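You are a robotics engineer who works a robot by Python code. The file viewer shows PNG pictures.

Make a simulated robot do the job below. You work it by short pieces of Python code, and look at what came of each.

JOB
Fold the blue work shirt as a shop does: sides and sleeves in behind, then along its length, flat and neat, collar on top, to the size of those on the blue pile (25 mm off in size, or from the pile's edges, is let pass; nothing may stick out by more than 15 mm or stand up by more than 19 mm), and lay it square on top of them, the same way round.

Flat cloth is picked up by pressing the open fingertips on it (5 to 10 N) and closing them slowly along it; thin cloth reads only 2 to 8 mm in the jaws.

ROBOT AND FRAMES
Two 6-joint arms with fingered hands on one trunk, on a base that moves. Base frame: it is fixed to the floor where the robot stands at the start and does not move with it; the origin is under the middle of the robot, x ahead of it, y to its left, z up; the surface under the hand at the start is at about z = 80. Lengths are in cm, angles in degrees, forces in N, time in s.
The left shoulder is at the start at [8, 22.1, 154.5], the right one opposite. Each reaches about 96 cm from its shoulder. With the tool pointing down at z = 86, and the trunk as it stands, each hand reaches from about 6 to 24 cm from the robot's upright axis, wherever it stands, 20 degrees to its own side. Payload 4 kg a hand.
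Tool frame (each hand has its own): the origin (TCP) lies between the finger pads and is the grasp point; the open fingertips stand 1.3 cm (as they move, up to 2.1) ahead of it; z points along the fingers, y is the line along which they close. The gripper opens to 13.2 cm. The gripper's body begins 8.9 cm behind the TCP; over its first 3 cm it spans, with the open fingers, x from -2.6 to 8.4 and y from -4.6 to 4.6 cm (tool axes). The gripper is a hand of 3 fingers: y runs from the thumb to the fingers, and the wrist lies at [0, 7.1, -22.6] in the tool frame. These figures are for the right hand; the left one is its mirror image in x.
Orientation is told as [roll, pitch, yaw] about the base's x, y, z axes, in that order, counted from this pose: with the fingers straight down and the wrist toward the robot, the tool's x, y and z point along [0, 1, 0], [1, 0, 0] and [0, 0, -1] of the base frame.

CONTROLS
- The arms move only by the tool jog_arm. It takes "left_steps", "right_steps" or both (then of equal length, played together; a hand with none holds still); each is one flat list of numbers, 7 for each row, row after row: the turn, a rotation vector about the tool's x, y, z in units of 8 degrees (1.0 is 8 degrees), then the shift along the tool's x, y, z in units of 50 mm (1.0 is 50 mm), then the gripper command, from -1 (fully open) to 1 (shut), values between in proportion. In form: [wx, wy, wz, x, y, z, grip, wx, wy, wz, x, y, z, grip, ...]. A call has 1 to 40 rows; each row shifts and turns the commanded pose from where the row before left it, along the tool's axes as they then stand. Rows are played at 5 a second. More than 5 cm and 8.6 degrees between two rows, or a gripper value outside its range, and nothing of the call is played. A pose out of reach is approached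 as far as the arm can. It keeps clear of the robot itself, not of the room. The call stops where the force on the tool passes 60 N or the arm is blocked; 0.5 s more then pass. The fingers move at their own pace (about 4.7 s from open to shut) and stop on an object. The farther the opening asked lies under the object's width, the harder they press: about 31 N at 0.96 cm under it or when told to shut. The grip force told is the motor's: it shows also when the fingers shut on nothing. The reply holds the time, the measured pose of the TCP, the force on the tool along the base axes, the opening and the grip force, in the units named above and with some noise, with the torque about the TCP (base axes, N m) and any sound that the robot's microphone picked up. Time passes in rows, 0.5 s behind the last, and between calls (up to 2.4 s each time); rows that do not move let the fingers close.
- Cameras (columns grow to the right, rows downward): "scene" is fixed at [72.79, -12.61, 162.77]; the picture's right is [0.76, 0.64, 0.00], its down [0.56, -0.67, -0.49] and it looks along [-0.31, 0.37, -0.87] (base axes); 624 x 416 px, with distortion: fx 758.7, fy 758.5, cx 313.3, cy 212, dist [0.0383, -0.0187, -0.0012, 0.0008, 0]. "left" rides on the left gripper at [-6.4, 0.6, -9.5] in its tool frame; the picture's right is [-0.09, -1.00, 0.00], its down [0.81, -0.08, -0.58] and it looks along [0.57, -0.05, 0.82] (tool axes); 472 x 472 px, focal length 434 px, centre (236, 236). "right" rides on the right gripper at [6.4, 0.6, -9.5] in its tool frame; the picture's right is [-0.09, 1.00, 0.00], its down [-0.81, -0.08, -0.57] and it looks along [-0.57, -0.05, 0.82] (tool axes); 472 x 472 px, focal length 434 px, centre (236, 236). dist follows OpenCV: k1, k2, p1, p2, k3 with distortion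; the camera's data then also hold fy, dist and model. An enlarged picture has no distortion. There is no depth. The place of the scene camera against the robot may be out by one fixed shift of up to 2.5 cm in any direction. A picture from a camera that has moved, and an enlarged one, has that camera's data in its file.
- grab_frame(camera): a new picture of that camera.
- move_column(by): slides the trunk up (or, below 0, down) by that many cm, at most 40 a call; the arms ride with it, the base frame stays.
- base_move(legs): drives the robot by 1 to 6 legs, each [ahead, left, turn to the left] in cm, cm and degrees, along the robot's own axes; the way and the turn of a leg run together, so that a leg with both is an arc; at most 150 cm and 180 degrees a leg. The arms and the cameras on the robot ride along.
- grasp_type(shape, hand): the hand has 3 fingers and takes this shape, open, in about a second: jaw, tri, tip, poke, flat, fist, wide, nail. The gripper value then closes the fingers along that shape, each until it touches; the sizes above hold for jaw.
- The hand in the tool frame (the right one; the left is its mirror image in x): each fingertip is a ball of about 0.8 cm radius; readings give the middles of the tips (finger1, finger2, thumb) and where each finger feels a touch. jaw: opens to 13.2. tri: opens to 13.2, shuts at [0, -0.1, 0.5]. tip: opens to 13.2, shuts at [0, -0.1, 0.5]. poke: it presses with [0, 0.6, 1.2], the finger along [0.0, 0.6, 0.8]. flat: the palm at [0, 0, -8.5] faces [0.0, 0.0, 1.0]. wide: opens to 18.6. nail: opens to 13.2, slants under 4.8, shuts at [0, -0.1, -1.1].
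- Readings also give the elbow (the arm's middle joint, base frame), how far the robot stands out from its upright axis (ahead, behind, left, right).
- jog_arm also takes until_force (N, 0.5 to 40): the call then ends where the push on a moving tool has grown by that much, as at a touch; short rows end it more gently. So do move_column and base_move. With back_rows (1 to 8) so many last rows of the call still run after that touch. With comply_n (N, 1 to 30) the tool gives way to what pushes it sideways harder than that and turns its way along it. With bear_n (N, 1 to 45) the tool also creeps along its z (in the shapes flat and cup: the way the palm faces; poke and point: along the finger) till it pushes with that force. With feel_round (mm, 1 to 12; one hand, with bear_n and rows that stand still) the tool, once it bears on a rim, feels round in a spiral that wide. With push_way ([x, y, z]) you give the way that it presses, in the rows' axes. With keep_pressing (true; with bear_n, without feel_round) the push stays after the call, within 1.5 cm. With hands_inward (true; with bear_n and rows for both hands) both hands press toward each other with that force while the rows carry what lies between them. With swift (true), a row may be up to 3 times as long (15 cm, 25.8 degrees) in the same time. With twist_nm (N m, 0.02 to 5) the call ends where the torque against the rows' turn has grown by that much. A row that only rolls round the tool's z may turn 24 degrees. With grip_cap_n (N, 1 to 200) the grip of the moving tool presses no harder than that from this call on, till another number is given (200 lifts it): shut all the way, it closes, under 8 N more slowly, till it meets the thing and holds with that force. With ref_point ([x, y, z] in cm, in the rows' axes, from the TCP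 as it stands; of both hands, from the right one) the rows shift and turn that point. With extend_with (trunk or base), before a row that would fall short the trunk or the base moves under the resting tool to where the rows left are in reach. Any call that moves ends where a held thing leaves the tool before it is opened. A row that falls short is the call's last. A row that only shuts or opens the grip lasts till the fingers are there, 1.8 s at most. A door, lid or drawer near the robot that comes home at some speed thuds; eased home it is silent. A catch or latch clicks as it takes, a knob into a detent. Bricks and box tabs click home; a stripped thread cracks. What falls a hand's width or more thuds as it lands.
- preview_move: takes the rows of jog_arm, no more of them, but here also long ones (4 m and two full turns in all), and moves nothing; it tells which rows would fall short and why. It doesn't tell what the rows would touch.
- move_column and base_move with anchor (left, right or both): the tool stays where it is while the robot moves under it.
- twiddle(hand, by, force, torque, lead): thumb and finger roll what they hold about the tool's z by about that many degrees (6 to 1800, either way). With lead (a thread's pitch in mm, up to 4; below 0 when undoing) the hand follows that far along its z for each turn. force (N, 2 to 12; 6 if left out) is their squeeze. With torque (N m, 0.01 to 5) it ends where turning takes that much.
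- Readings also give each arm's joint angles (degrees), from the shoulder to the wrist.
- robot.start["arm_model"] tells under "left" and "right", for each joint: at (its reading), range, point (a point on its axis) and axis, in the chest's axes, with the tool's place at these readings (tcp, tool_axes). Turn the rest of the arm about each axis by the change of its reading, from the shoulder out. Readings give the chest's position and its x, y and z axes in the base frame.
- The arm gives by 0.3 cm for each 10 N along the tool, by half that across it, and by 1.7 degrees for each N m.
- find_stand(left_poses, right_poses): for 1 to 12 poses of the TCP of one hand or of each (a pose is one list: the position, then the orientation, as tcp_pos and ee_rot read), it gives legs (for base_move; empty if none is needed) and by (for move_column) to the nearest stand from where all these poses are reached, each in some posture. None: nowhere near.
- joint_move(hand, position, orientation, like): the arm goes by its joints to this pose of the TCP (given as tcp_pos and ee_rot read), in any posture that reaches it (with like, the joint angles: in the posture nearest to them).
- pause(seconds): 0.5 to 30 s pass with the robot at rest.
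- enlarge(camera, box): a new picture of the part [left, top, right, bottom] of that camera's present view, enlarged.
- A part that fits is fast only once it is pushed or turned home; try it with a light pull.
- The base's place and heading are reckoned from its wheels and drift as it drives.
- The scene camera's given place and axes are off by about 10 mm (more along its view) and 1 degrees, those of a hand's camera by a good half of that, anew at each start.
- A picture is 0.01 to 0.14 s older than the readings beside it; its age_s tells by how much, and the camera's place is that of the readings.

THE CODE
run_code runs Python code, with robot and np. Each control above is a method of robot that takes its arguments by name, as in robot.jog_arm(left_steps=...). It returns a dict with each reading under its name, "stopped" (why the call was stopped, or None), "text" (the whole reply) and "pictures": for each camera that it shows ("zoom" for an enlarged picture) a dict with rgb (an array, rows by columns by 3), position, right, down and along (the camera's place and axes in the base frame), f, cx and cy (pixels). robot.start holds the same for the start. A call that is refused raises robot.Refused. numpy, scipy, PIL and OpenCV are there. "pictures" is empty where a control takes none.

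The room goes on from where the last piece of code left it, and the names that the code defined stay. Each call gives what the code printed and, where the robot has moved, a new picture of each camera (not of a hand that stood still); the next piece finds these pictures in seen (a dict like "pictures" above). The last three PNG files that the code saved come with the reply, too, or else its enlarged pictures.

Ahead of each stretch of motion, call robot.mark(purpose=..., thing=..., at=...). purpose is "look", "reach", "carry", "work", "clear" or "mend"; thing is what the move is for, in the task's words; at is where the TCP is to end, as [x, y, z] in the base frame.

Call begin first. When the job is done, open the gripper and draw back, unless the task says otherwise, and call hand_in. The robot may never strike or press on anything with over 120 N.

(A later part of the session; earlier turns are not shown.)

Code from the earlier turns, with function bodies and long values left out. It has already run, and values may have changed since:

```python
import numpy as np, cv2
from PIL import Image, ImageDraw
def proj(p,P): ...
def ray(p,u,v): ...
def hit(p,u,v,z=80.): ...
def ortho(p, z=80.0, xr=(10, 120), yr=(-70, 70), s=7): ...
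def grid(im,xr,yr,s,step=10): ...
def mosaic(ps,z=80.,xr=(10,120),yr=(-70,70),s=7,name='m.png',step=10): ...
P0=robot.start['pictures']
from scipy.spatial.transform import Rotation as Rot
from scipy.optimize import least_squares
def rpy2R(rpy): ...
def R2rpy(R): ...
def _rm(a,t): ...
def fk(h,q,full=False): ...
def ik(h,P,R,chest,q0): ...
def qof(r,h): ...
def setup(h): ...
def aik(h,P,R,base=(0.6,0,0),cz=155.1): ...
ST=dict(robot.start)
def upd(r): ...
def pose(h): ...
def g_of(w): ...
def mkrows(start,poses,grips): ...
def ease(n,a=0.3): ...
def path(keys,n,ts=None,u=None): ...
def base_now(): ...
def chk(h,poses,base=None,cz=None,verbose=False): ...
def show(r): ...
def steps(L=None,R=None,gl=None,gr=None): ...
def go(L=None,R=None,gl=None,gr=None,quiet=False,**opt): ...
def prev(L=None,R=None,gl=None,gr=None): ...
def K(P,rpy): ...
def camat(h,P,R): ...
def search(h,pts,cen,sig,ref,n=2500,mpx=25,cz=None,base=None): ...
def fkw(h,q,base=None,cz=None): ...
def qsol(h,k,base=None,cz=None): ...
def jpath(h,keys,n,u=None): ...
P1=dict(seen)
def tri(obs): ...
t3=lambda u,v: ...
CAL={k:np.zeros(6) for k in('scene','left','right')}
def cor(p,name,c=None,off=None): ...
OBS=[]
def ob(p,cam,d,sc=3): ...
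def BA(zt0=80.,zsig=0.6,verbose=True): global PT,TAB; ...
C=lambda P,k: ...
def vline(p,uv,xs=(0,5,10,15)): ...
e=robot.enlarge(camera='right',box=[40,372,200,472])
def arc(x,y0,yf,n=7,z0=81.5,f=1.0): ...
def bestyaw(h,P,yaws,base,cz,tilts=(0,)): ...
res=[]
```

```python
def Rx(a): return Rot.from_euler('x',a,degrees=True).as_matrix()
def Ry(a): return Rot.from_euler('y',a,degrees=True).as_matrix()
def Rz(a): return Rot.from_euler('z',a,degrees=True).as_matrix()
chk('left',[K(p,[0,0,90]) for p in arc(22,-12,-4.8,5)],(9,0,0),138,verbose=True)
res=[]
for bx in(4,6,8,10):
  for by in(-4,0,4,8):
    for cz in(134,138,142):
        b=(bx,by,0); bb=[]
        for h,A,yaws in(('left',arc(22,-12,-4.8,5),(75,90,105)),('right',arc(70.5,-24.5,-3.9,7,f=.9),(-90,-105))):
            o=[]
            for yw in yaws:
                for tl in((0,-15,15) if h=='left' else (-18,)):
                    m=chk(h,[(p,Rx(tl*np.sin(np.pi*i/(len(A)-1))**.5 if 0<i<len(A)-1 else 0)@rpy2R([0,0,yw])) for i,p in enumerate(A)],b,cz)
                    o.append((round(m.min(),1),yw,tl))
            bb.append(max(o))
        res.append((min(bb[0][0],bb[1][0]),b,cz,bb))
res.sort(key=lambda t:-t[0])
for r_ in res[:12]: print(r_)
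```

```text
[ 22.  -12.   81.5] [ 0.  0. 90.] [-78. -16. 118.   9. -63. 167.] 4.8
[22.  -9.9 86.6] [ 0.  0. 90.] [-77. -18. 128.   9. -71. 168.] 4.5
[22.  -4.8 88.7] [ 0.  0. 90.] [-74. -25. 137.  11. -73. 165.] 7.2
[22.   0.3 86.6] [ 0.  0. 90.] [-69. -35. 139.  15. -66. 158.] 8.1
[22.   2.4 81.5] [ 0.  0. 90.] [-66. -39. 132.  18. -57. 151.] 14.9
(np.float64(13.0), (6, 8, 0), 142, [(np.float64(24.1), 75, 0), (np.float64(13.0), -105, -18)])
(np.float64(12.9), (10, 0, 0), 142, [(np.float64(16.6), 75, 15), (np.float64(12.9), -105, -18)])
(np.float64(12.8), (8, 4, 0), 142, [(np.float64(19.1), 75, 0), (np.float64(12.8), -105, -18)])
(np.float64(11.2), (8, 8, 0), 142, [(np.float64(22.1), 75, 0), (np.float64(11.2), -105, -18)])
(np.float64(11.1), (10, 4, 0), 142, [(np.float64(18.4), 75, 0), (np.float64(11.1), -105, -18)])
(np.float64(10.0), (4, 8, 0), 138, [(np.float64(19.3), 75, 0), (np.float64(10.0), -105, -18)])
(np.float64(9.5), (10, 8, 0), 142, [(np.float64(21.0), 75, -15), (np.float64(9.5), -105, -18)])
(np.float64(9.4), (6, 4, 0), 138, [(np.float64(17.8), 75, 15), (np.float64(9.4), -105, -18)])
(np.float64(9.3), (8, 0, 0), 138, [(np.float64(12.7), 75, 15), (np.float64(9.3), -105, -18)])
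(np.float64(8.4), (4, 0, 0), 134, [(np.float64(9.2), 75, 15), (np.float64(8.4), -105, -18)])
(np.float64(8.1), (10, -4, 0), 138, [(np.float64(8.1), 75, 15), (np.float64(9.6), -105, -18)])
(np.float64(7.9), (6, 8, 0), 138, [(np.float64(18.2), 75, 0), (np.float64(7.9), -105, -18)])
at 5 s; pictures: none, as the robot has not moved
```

```python
robot.mark(purpose='reach',thing='right side and sleeve of the blue work shirt',at=[70.5,-24,94])
r=upd(robot.base_move(legs=[[7.4,10,0]])); show(r)
# hover poses: these sink 12.5 cm with the trunk
kL=K([22.5,-12.5,100],[0,0,78]); kR=K([70,-24,100],[0,0,-102])
pL=jpath('left',[kL],20); pR=jpath('right',[kR],20)
chk('left',pL[::3]+pL[-1:],verbose=True); chk('right',pR[::3]+pR[-1:],verbose=True)
prev(pL,pR);
```

```text
t=7.0 stop=None
 l p=[65.02, 10.33, 103.12] rot=[-5.0, -40.0, 3.5] F=[-0.6, 0.2, -0.1] w=13.2 gf=0.0 q=[-27.0, 12.0, 0.0, 95.0, 3.5, -105.0, 28.0]
 r p=[74.94, -18.63, 107.19] rot=[-2.0, -19.9, -91.6] F=[-1.7, -0.5, 0.9] w=13.2 gf=0.0 q=[5.6, 38.1, 0.0, 64.3, 20.6, -104.3, 92.1] 
 base [7.24, 10.15, 0.1] chest [7.62, 9.96, 154.53]
[ 64.7   9.7 103.1] [ -6. -40.   6.] [ -28.   13.   94.    4. -105.   30.] 10.4
[ 61.8   5.7 103. ] [-12. -40.  19.] [ -34.   11.   96.    6. -100.   47.] 15.1
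[ 56.6   0.9 102.6] [-19. -36.  36.] [-43.   9.  98.   8. -94.  69.] 21.2
[ 49.8  -3.5 101.7] [-21. -27.  50.] [-51.   7.  99.  11. -88.  90.] 27.3
[ 41.4  -7.3 100.7] [-19. -17.  61.] [-60.   5. 101.  13. -81. 112.] 33.5
[ 31.8 -10.5 100. ] [-11.  -7.  70.] [-69.   3. 103.  16. -75. 134.] 37.8
[ 23.8 -12.3 100. ] [-2. -1. 77.] [-75.   2. 104.  17. -71. 151.] 21.1
[ 22.5 -12.5 100. ] [ 0.  0. 78.] [-76.   2. 104.  18. -70. 153.] 18.5
[ 74.8 -18.8 107. ] [ -2. -19. -92.] [   6.   40.   61.   21. -103.   92.] 11.7
[ 74.2 -19.6 105.9] [ -2. -17. -93.] [   8.   39.   62.   23. -103.   91.] 12.4
[ 73.4 -20.6 104.5] [ -2. -13. -94.] [  10.   37.   62.   27. -102.   90.] 13.3
[ 72.5 -21.5 103.2] [ -1. -10. -96.] [  12.   35.   62.   30. -101.   89.] 14.3
[ 71.6 -22.4 102. ] [ -1.  -7. -98.] [  15.   34.   62.   34. -100.   88.] 15.3
[ 70.8 -23.3 100.9] [  -0.   -3. -100.] [ 17.  32.  63.  37. -99.  88.] 16.3
[ 70.1 -23.9 100.1] [  -0.   -0. -102.] [ 19.  31.  63.  40. -98.  87.] 17.0
[ 70. -24. 100.] [   0.    0. -102.] [ 20.  31.  63.  40. -98.  87.] 17.2
every row is in reach
left fingertips at the last pose, as now bent (base frame): [[25.2, -5.4, 99.5], [22.9, -4.9, 99.5], [21.0, -19.8, 99.6]]
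right fingertips at the last pose, as now bent (base frame): [[69.7, -31.4, 99.5], [67.3, -30.9, 99.5], [71.6, -16.6, 99.6]]
at 7 s; pictures: scene, right, left
```

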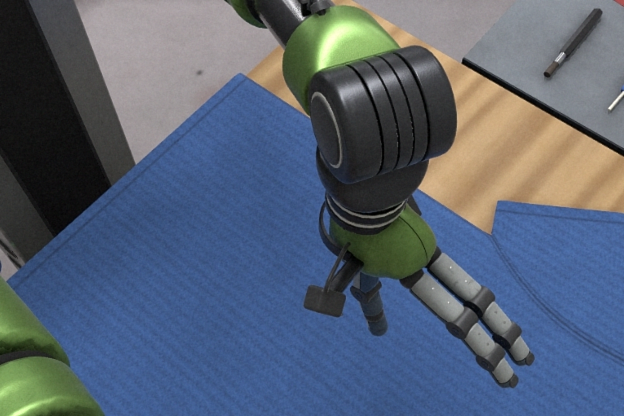

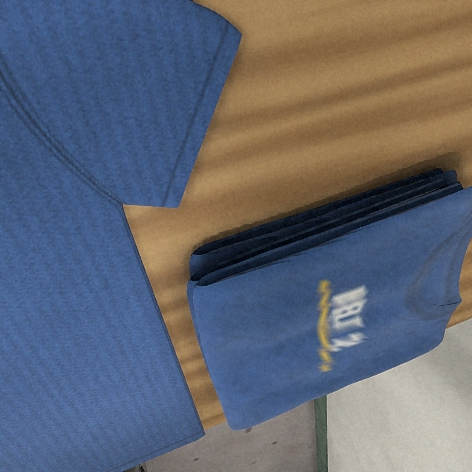

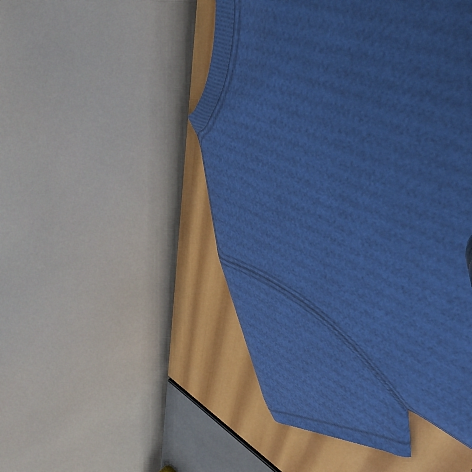

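```python
P2=dict(seen)
def base_now():
    c=ST['chest position']; a=ST['chest axes'][0]; return (c[0],c[1],float(np.degrees(np.arctan2(a[1],a[0]))))
robot.mark(purpose='reach',thing='right hem corner and right sleeve of the blue work shirt',at=[70,-24,100])
r=go(pL,pR,g_of(3.0),g_of(3.0)); print(r['left_fingertips'],r['right_fingertips'])
Image.fromarray(P2['right']['rgb']).resize((1416,1416),Image.BICUBIC).save('a.png')
Image.fromarray(P2['left']['rgb']).resize((1416,1416),Image.BICUBIC).save('b.png')
```

```text
t=11.6 stop=None
 l p=[22.51, -12.42, 100.02] rot=[0.1, 0.1, 78.0] F=[-0.2, -0.3, 0.7] w=2.92 gf=0.0 q=[-77.4, 1.3, 0.0, 104.2, 16.9, -69.0, 154.2]
 r p=[70.06, -23.94, 100.01] rot=[-0.2, 0.1, -102.2] F=[0.4, 0.4, 0.5] w=2.96 gf=0.0 q=[19.9, 29.7, 0.0, 64.8, 40.1, -98.3, 87.2] 
 base [7.25, 10.16, 0.1] chest [7.56, 9.98, 154.53]
[[-1.21, 2.28, 0.55], [1.16, 2.29, 0.51], [0.03, -2.43, 0.46]] [[1.14, 2.31, 0.54], [-1.14, 2.33, 0.52], [-0.05, -2.41, 0.45]]
at 12 s; pictures: scene, right, left, a.png, b.png
```

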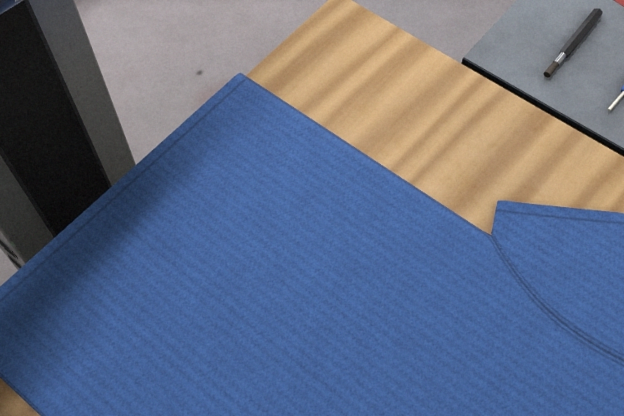

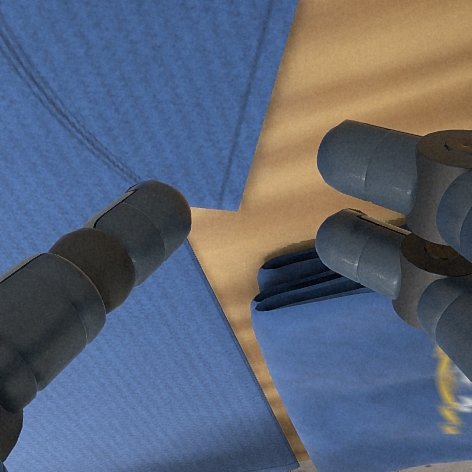

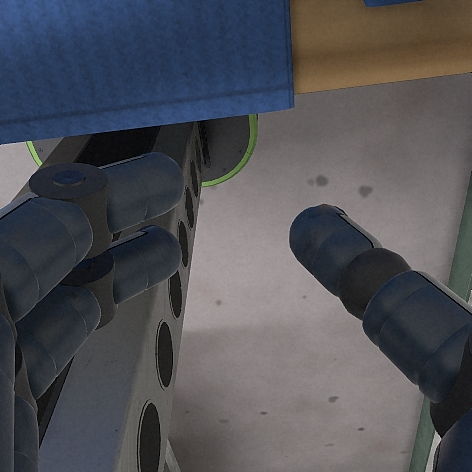

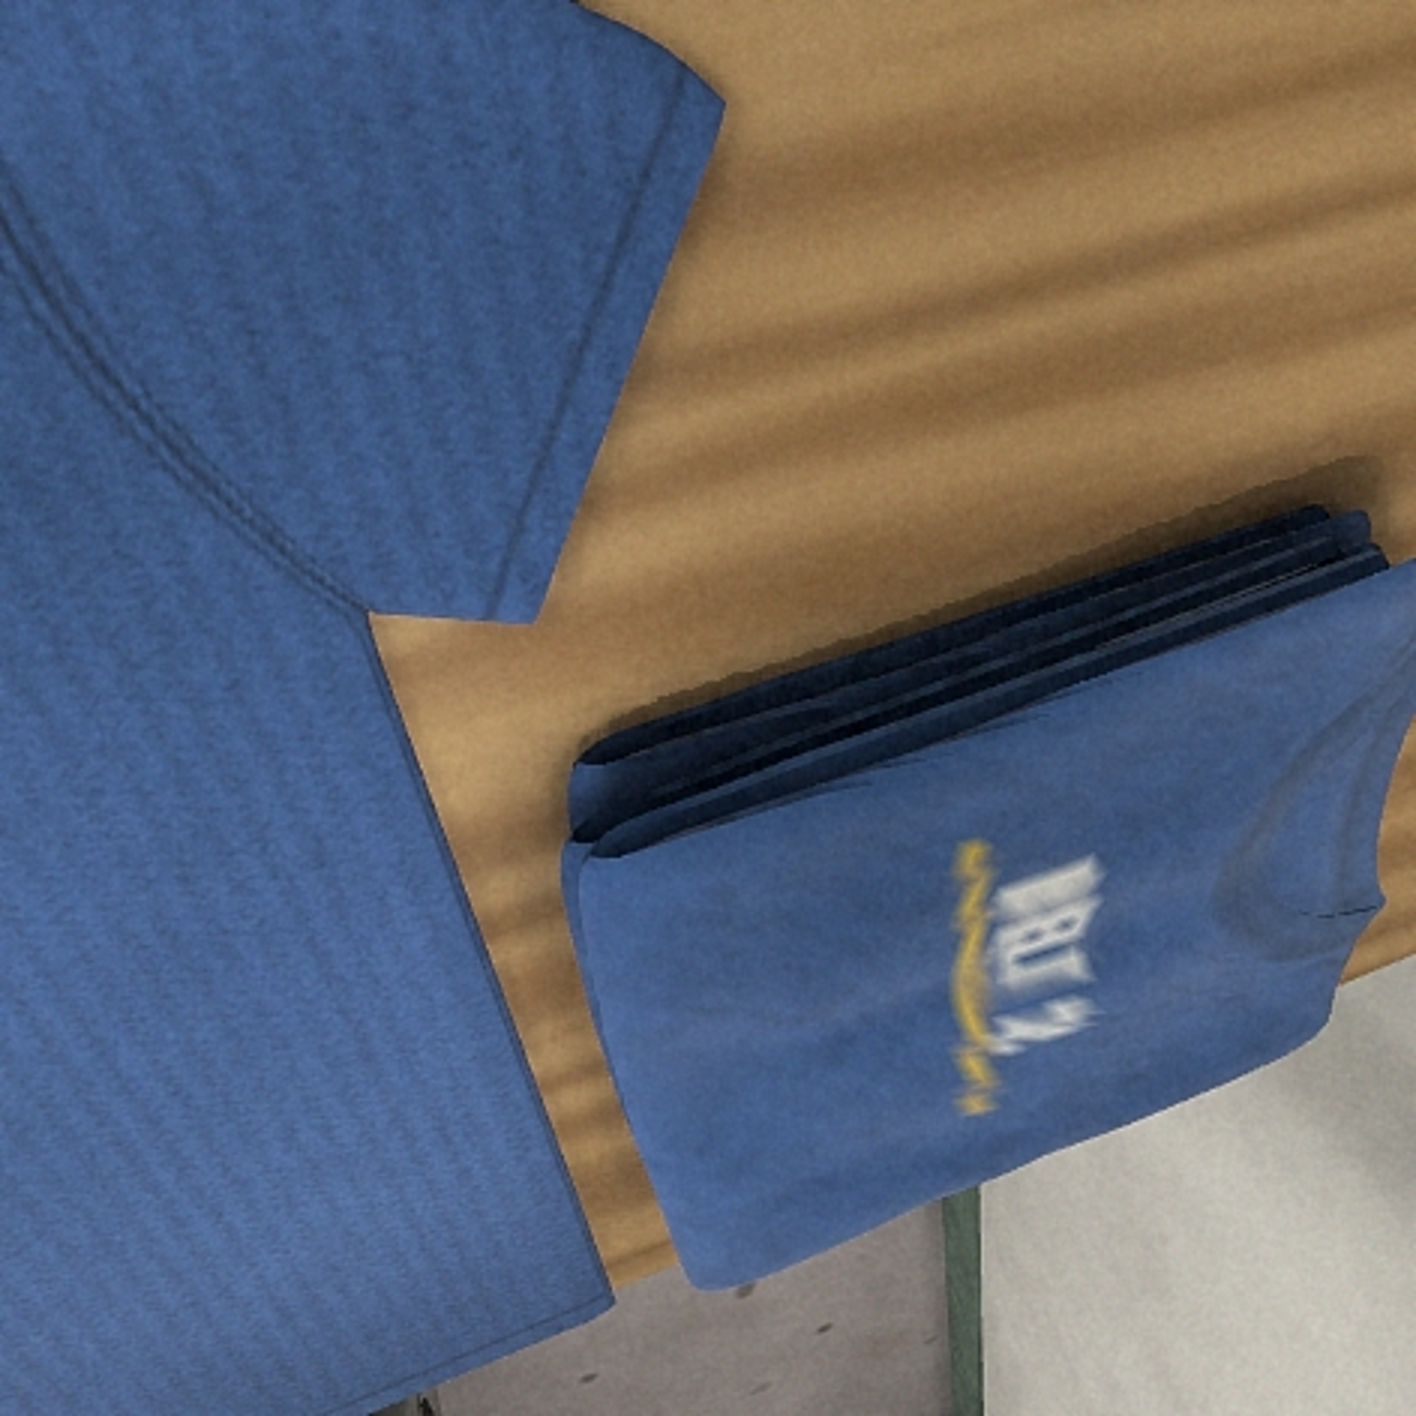

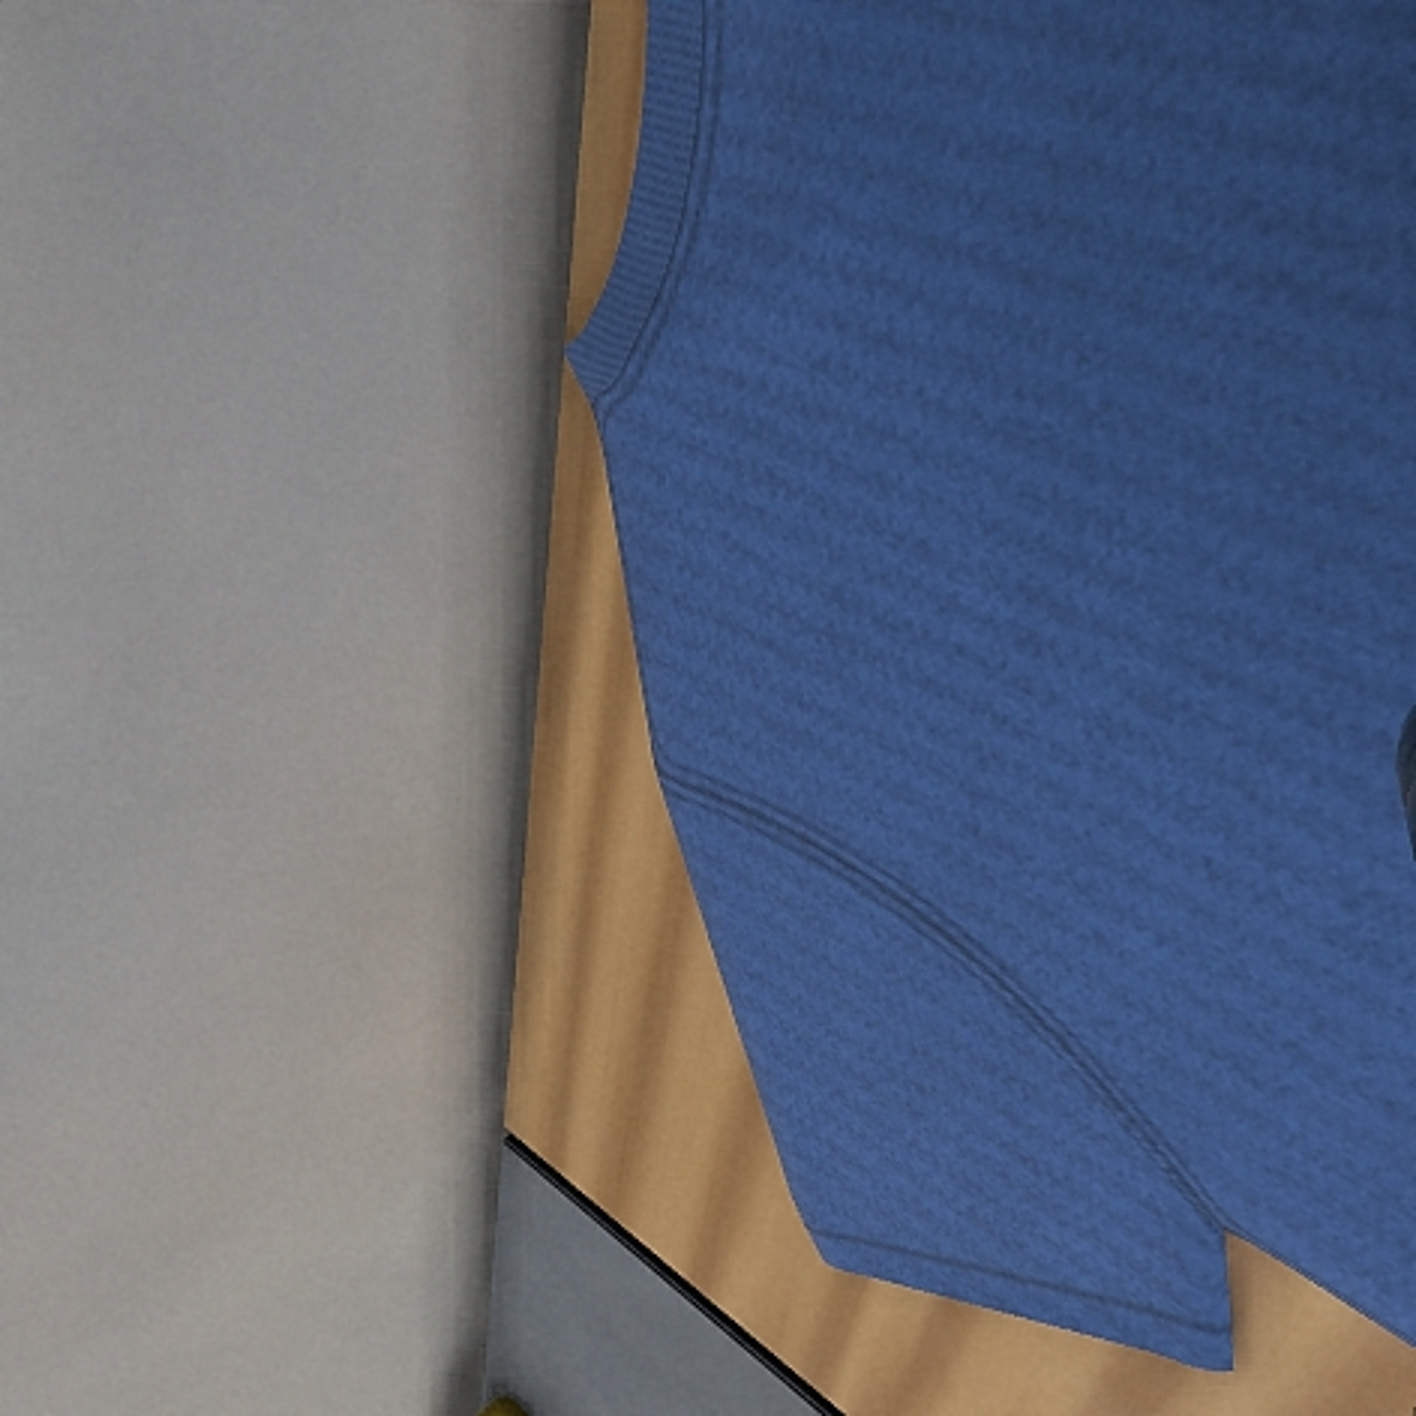

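```python
P3=dict(seen)
robot.mark(purpose='reach',thing='right hem corner and right sleeve of the blue work shirt',at=[70,-24,87.5])
r=upd(robot.move_column(by=-12.5)); show(r)
P4={k:robot.grab_frame(camera=k)['pictures'][k] for k in('left','right')}
def up3(p,n): Image.fromarray(p['rgb']).resize((p['rgb'].shape[1]*3,p['rgb'].shape[0]*3),Image.BICUBIC).save(n)
up3(P4['left'],'a.png'); up3(P4['right'],'b.png'); up3(P3['left'],'c.png')
```

```text
t=13.6 stop=None
 l p=[22.58, -12.44, 87.66] rot=[0.1, 0.1, 78.0] F=[-0.3, -0.9, 1.0] w=2.92 gf=0.0 q=[-77.3, 1.4, 0.0, 104.3, 16.9, -69.1, 154.1]
 r p=[70.04, -23.94, 87.55] rot=[-0.2, 0.1, -102.2] F=[0.4, -0.5, 0.4] w=2.96 gf=0.0 q=[20.0, 29.7, 0.0, 64.9, 40.1, -98.3, 87.2] 
 base [7.25, 10.16, 0.1] chest [7.56, 9.98, 142.07]
at 14 s; pictures: scene, right, left, a.png, b.png, c.png
```

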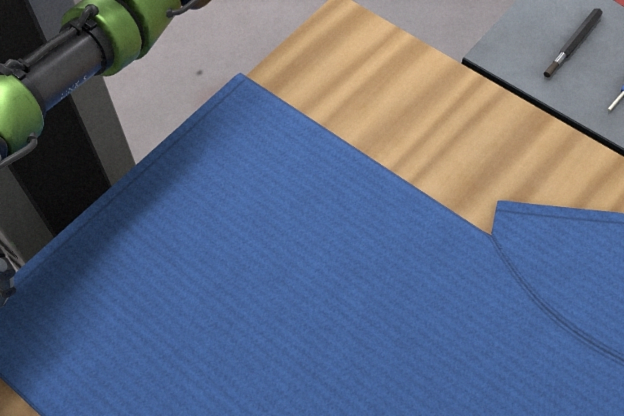

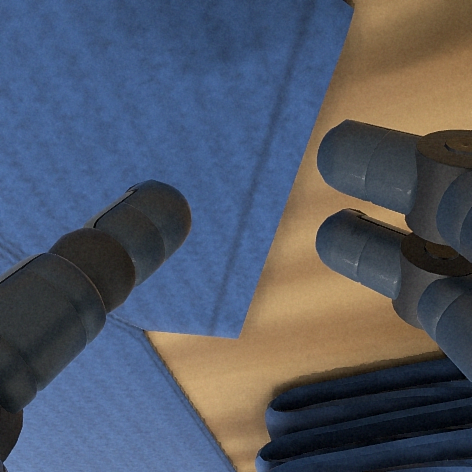

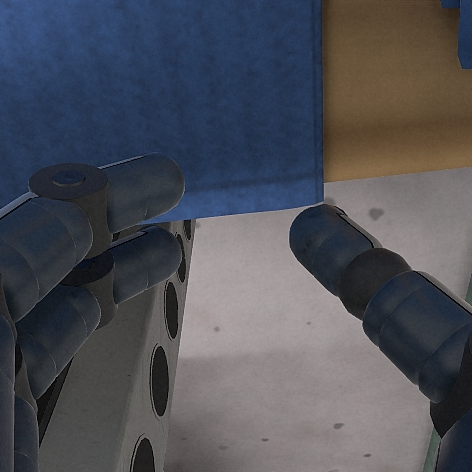

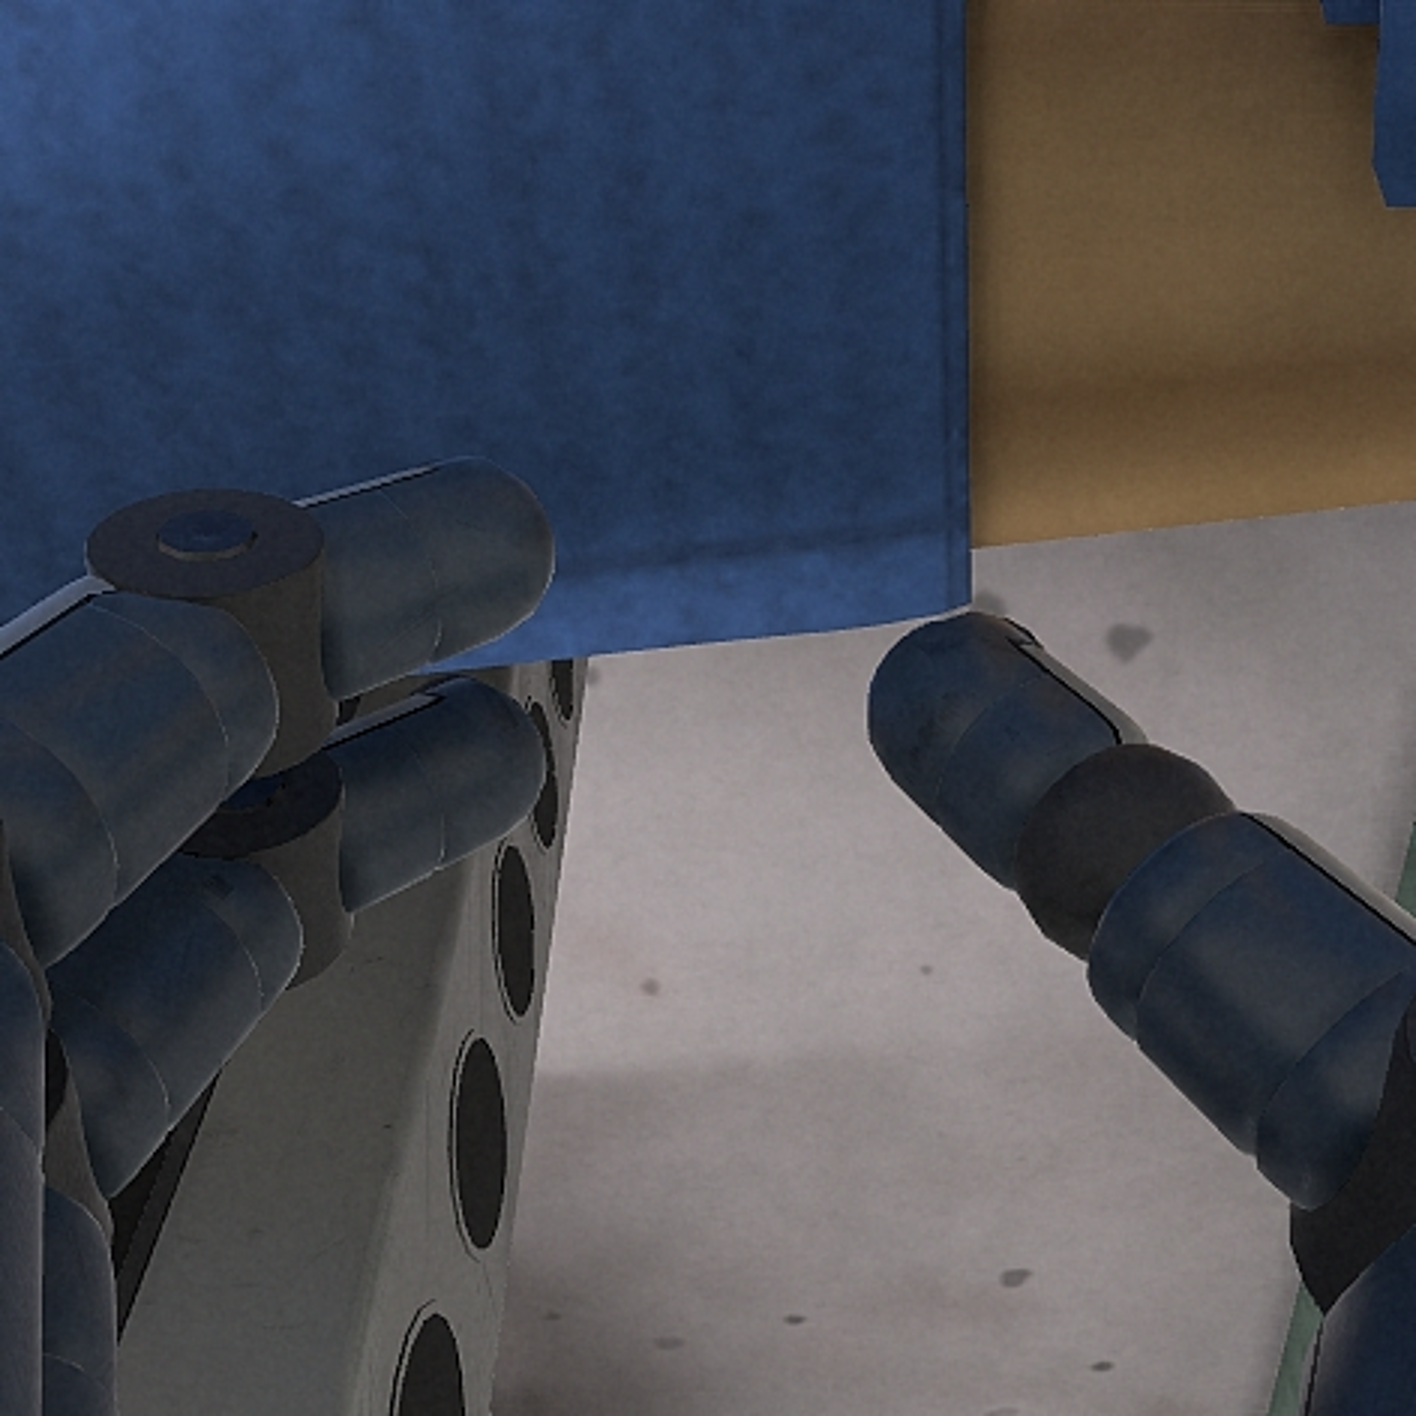

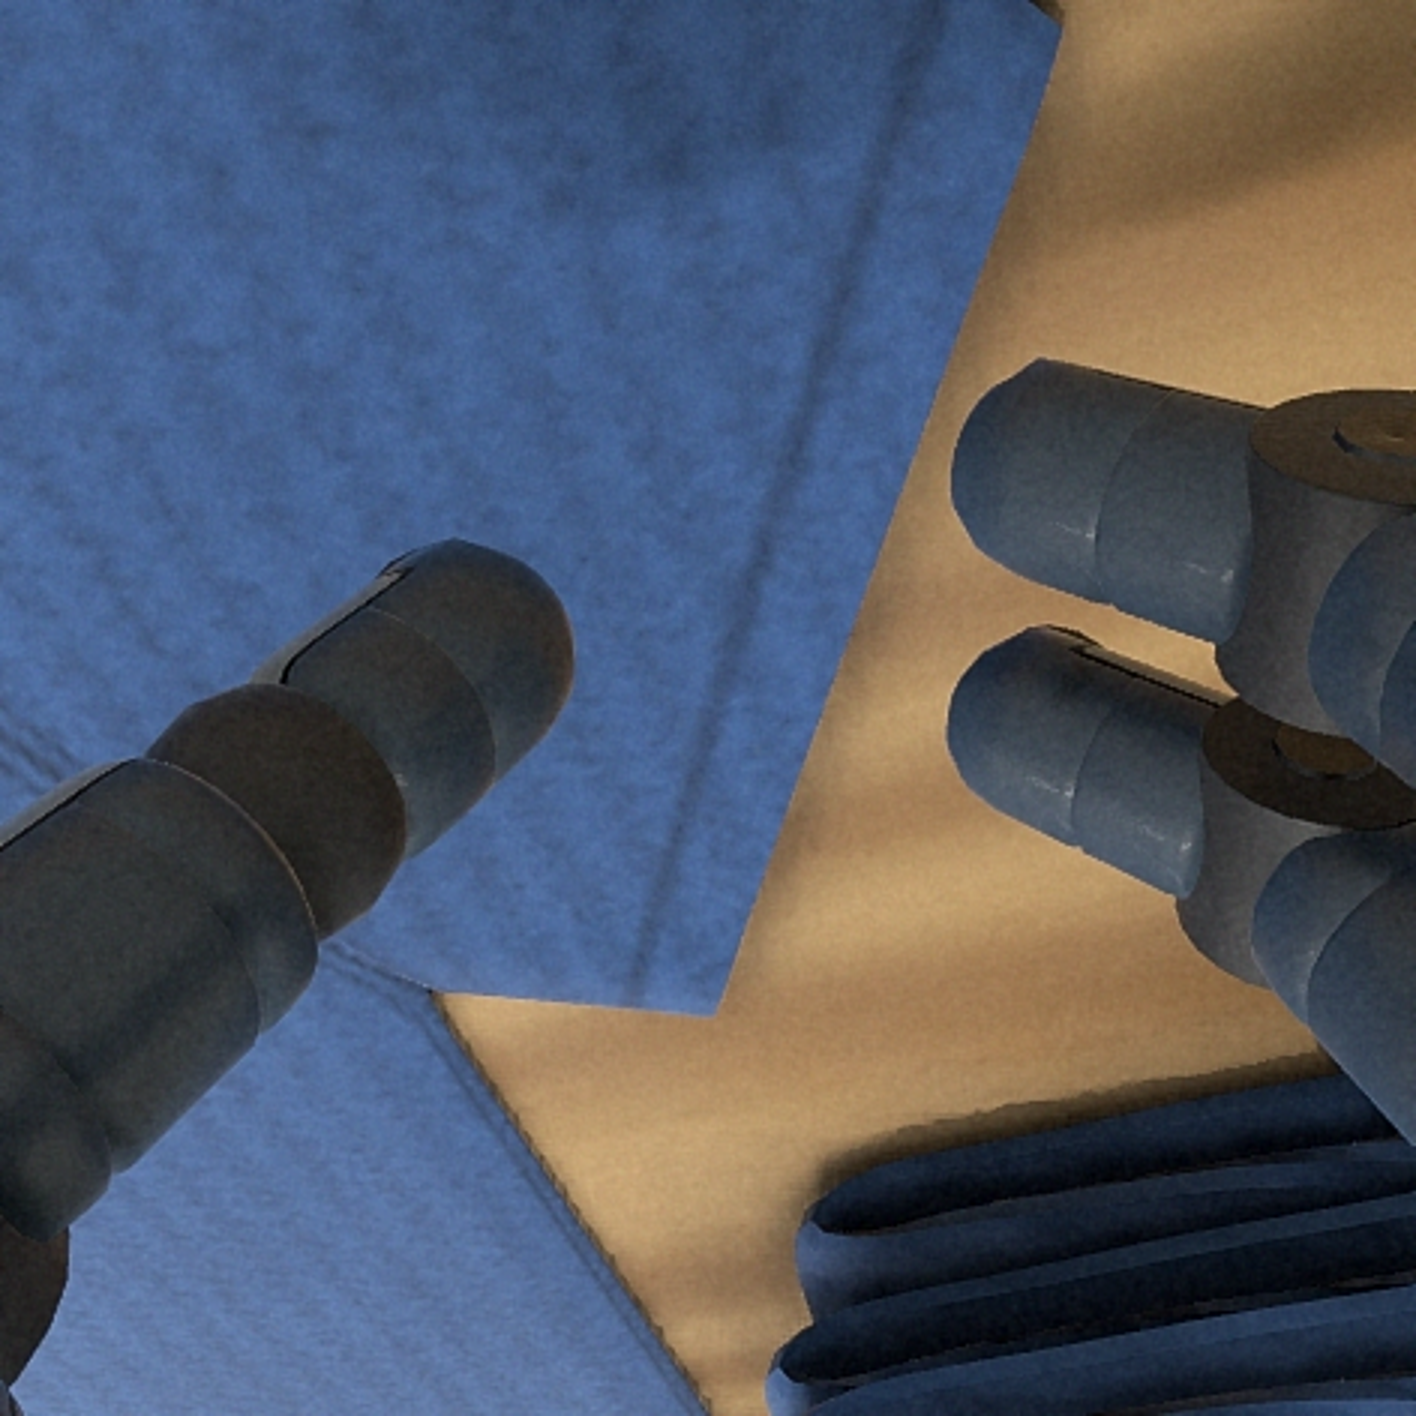

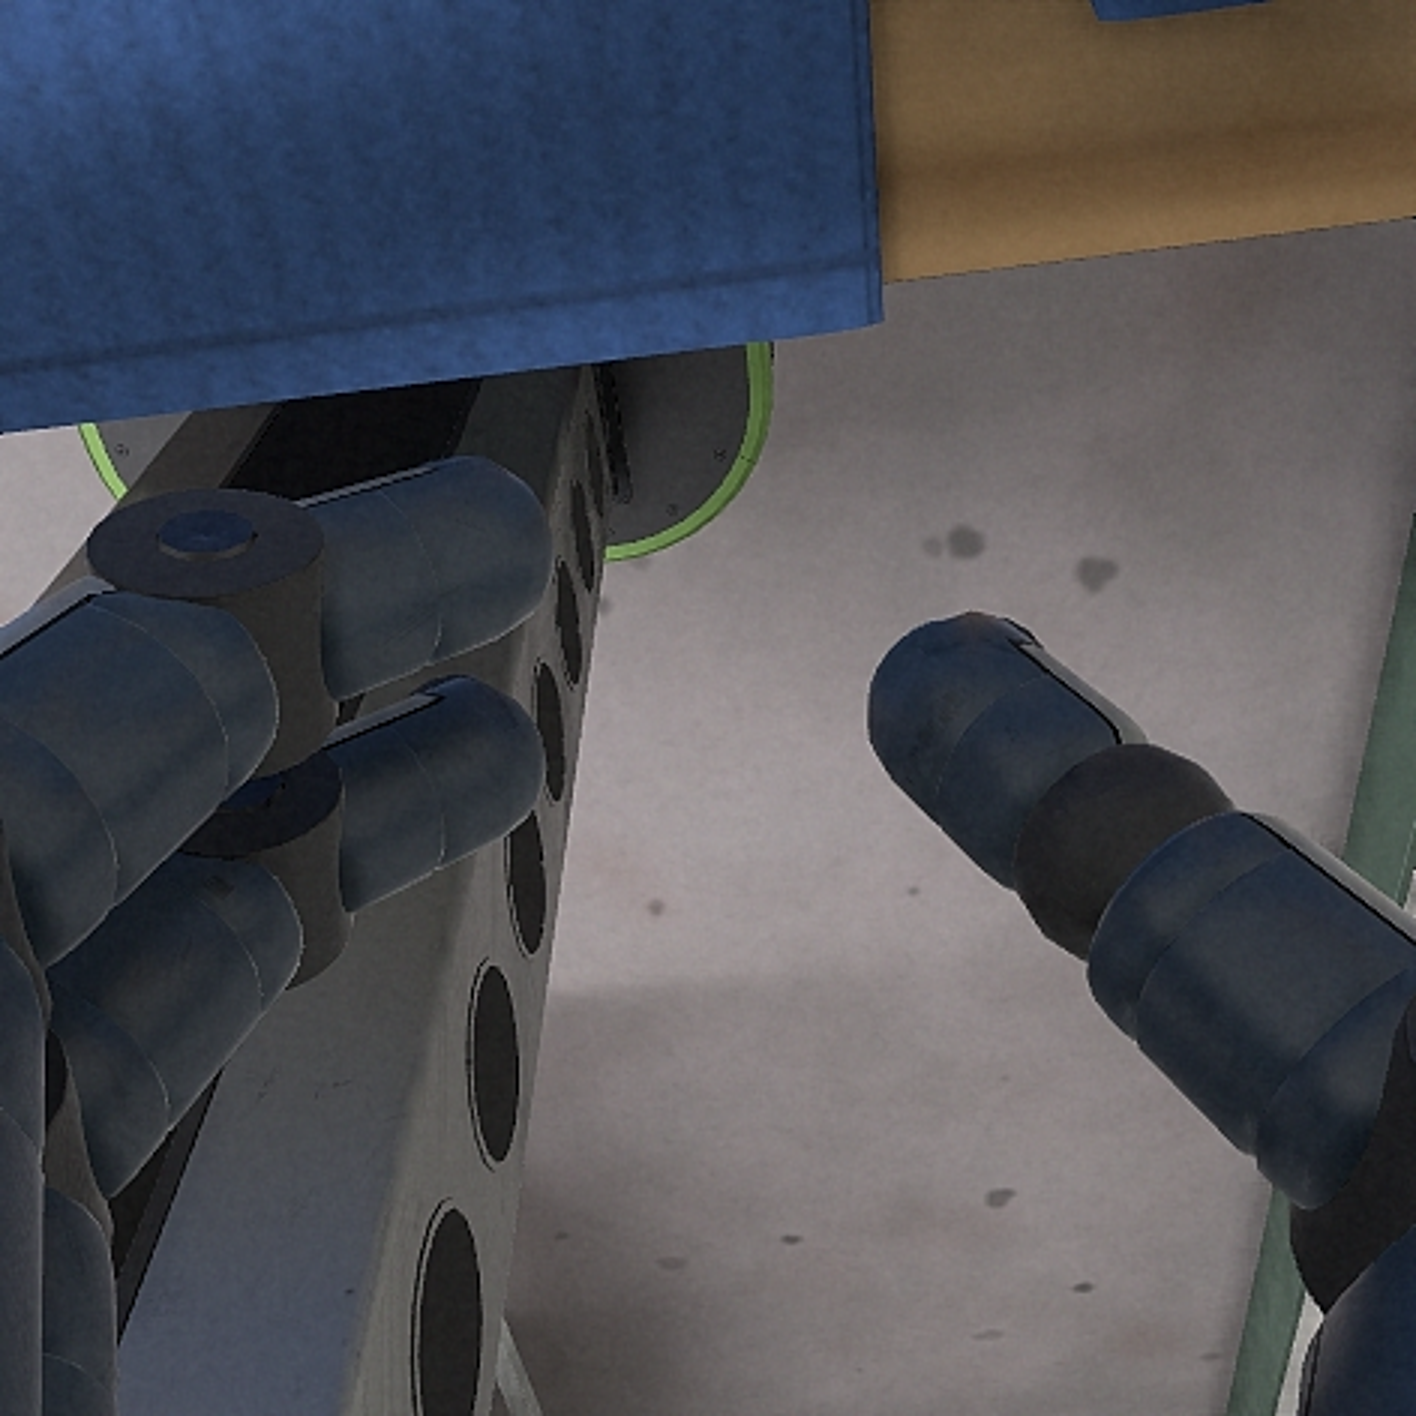

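```python
for P in(P0,P1):
    for k in('left','right'): P[k]['stand']=0
ob(P2['right'],'right',[('tipR',(726,102)),('lowR',(538,624)),('armR',(369,612)),('hemR',(615,1302)),('E_near',(620,1288)),('E_near',(1342,985)),('P_logo',(975,843)),('P_coln',(1385,905))])
ob(P1['right'],'right',[('P_coln',(1215,864))])
ob(P2['left'],'left',[('colL',(565,352)),('shL',(657,770)),('tipL',(827,1262)),('lowL',(1232,1371)),('armL',(1225,1230)),('T_farleft',(505,1128)),('E_far',(592,0))])
ob(P3['left'],'left',[('hemR',(884,321)),('E_near',(890,285)),('E_near',(1414,215)),('S_R',(870,0))])
ob(P4['left'],'left',[('hemR',(972,604)),('E_near',(980,548)),('E_near',(1414,501)),('S_R',(966,0))])
ob(P4['right'],'right',[('tipR',(1064,27)),('lowR',(719,1016)),('armR',(433,992))])
ob(P3['right'],'right',[('lowR',(238.5,211)),('hemR',(299,465))],sc=1)
FT=[]
for h,uvs in(('left',[(462,552),(462,760),(958,700)]),('right',[(1045,462),(1030,715),(482,640)])):
    P,R=pose(h)
    for t,uv in zip(ST[h+'_fingertips'],uvs):
        X=P+R@np.array(t); FT.append((P4[h],h,X,t3(*uv))); print(h,np.round(proj(P4[h],X)),np.round(t3(*uv)))
def restand(q,o):
    Rr=Rz(o[2]); q=dict(q); q['position']=Rr@q['position']+np.array([o[0],o[1],0])
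    for k in('right','down','along'): q[k]=Rr@q[k]
    return q
def BA(zt0=80.,zsig=0.6,verbose=True):
    global PT,TAB,SO
    names=sorted({o[2] for o in OBS if o[2][:2] not in('E_','S_','T_')})
    X0=[]
    for n in names:
        o=[o for o in OBS if o[2]==n][0]; X0.append(hit(o[0],*o[3],84 if n[:2]=='P_' else 80.2))
    x0=np.r_[np.zeros(18),[80,20.5,89.5,56.5,-73,0],np.zeros(3),np.ravel(X0)]
    def f(x):
        C=dict(zip(('scene','left','right'),x[:18].reshape(3,6))); zt,xn,xf,yl,yr,th=x[18:24]; so=x[24:27]
        X=dict(zip(names,x[27:].reshape(-1,3))); Rt=Rz(th)
        r=[];cache={}
        for p,cam,n,uv in OBS:
            if id(p) not in cache:
                q=cor(p,cam,C[cam])
                if p.get('stand')==0: q=restand(q,so)
                cache[id(p)]=q
            q=cache[id(p)]
            if n[:2]=='T_':
                P={'T_farleft':[xf,yl,zt],'T_farright':[xf,yr,zt],'T_nearright':[xn,yr,zt],'T_nearleft':[xn,yl,zt]}[n]
                r+=list((proj(q,Rt@np.array(P))-uv)/1.2)
            elif n[:2] in('E_','S_'):
                if n[:2]=='E_':
                    a,b={'E_far':([xf,yl,zt],[xf,yr,zt]),'E_near':([xn,yl,zt],[xn,yr,zt]),'E_left':([xn,yl,zt],[xf,yl,zt]),'E_right':([xn,yr,zt],[xf,yr,zt])}[n]; a=Rt@np.array(a);b=Rt@np.array(b); sg=1.2
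                else: a,b=X['hem'+n[2]],X['arm'+n[2]]; sg=2.5
                nrm=np.cross(a-q['position'],b-q['position']);nrm/=np.linalg.norm(nrm)
                r.append(ray(q,*uv)@nrm*q['f']/sg)
            else: r+=list((proj(q,X[n])-uv)/(1.8 if n[:2]=='P_' else 1.2))
        for p,cam,Xf,uv in FT: r+=list((proj(cor(p,cam,C[cam]),Xf)-uv)/4)
        for n in names:
            if n[:2] not in('P_','X_'): r.append((X[n][2]-zt-0.25)/(0.3 if n[:3]=='hem' else 0.12))
        r+=list(C['scene']/np.array([1.4,1.4,1.8,.7,.7,.7])); r+=list(so/np.array([.4,.4,.3]))
        for h in('left','right'): r+=list(C[h]/np.array([.35,.35,.45,.4,.4,.4]))
        r.append((zt-zt0)/zsig); r.append(th/1.0)
        for a,b in(('arm','hem'),('low','arm'),('tip','low'),('tip','arm'),('col','arm'),('col','tip')):
            r.append((np.linalg.norm(X[a+'L']-X[b+'L'])-np.linalg.norm(X[a+'R']-X[b+'R']))/0.3)
        return np.array(r)
    s=least_squares(f,x0)
    x=s.x
    for k,c in zip(('scene','left','right'),x[:18].reshape(3,6)): CAL[k]=c
    PT=dict(zip(names,x[27:].reshape(-1,3))); TAB=x[18:24]; SO=x[24:27]
    if verbose:
        print('cost',s.cost,len(s.fun)-len(x),'max',np.abs(s.fun).max()); print({k:np.round(v,2).tolist() for k,v in CAL.items()}); print('table',np.round(TAB,2),'stand',np.round(SO,2))
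        for n in names: print(n,np.round(PT[n],2))
BA()
```

```text
left [152. 165.] [154. 184.]
left [152. 242.] [154. 253.]
left [326. 222.] [319. 233.]
right [320. 175.] [348. 154.]
right [319. 246.] [343. 238.]
right [148. 229.] [160. 213.]
cost 28.184492190667665 101 max 2.9925799152082586
{'scene': [-0.37, -1.26, -0.33, 0.42, -0.92, 0.1], 'left': [-0.05, -0.37, -0.49, -0.08, 0.3, -0.38], 'right': [-0.43, 0.19, 1.35, -0.43, -0.02, -0.07]}
table [ 80.24  19.5   89.1   53.85 -71.38   1.15] stand [ 0.02 -0.03  0.07]
P_col [ 47.62 -54.27  84.38]
P_coln [ 32.84 -54.85  84.46]
P_logo [ 48.01 -32.59  85.91]
P_sh [ 53.65 -50.57  85.65]
armL [59.31 34.47 80.48]
armR [ 60.43 -15.39  80.46]
colL [88.46 17.6  80.49]
colR [88.91  2.48 80.44]
hemL [17.9  33.32 80.49]
hemR [ 19.02 -16.01  80.39]
lowL [57.28 39.08 80.57]
lowR [ 58.5  -20.03  80.57]
shL [82.2  30.91 80.47]
tipL [70.46 47.79 80.47]
tipR [ 72.25 -28.19  80.46]
at 14 s; pictures: none, as the robot has not moved
```

```python
mosaic([C(P1,'right')],z=85.2,xr=(20,60),yr=(-60,-12),s=18,name='a.png',step=5);
mosaic([C(P2,'right')],z=85.2,xr=(20,60),yr=(-60,-12),s=18,name='b.png',step=5);
TH=1.15; O=np.array([18.46,8.66,0])
def S(u,v,z=0): return O+Rz(TH)@np.array([u,v,z])
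def Sinv(P): return Rz(-TH)@(np.asarray(P)-O)
for n in PT: print(n,np.round(Sinv(PT[n]),2))
def tips(P,R,w,h):
    return [P+R@np.array(t) for t in([1.2,w/2+.8,1.3],[-1.2,w/2+.8,1.3],[0,-w/2-.9,1.3])]
ims=[]
for h,P,yaw in(('left',[22.9,-12.9,81.8],82),('right',[70.6,-23.6,81.8],-108)):
    im=P4[h]['rgb'].copy()
    for t in tips(np.array(P),rpy2R([0,0,yaw]),3,h):
        uv=proj(C(P4,h),t); cv2.circle(im,tuple(int(x) for x in uv),18,(255,255,0),1); cv2.circle(im,tuple(int(x) for x in uv),2,(255,0,0),-1); print(h,np.round(Sinv(t),1))
    ims.append(im)
Image.fromarray(np.hstack(ims)).save('c.png')
```

```text
P_col [ 27.89 -63.5   84.38]
P_coln [ 13.1  -63.79  84.46]
P_logo [ 28.71 -41.84  85.91]
P_sh [ 33.99 -59.93  85.65]
armL [41.36 24.98 80.48]
armR [ 41.48 -24.88  80.46]
colL [70.17  7.53 80.49]
colR [70.31 -7.59 80.44]
hemL [-7.000e-02  2.467e+01  8.049e+01]
hemR [ 7.000e-02 -2.467e+01  8.039e+01]
lowL [39.42 29.63 80.57]
lowR [ 39.45 -29.49  80.57]
shL [64.17 20.97 80.47]
tipL [52.78 38.08 80.47]
tipR [ 53.04 -37.92  80.46]
left [  3.2 -19.2  80.5]
left [  5.6 -19.6  80.5]
left [  3.6 -24.   80.5]
right [ 51.9 -35.9  80.5]
right [ 49.6 -35.1  80.5]
right [ 52.3 -31.   80.5]
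at 14 s; pictures: a.png, b.png, c.png
```

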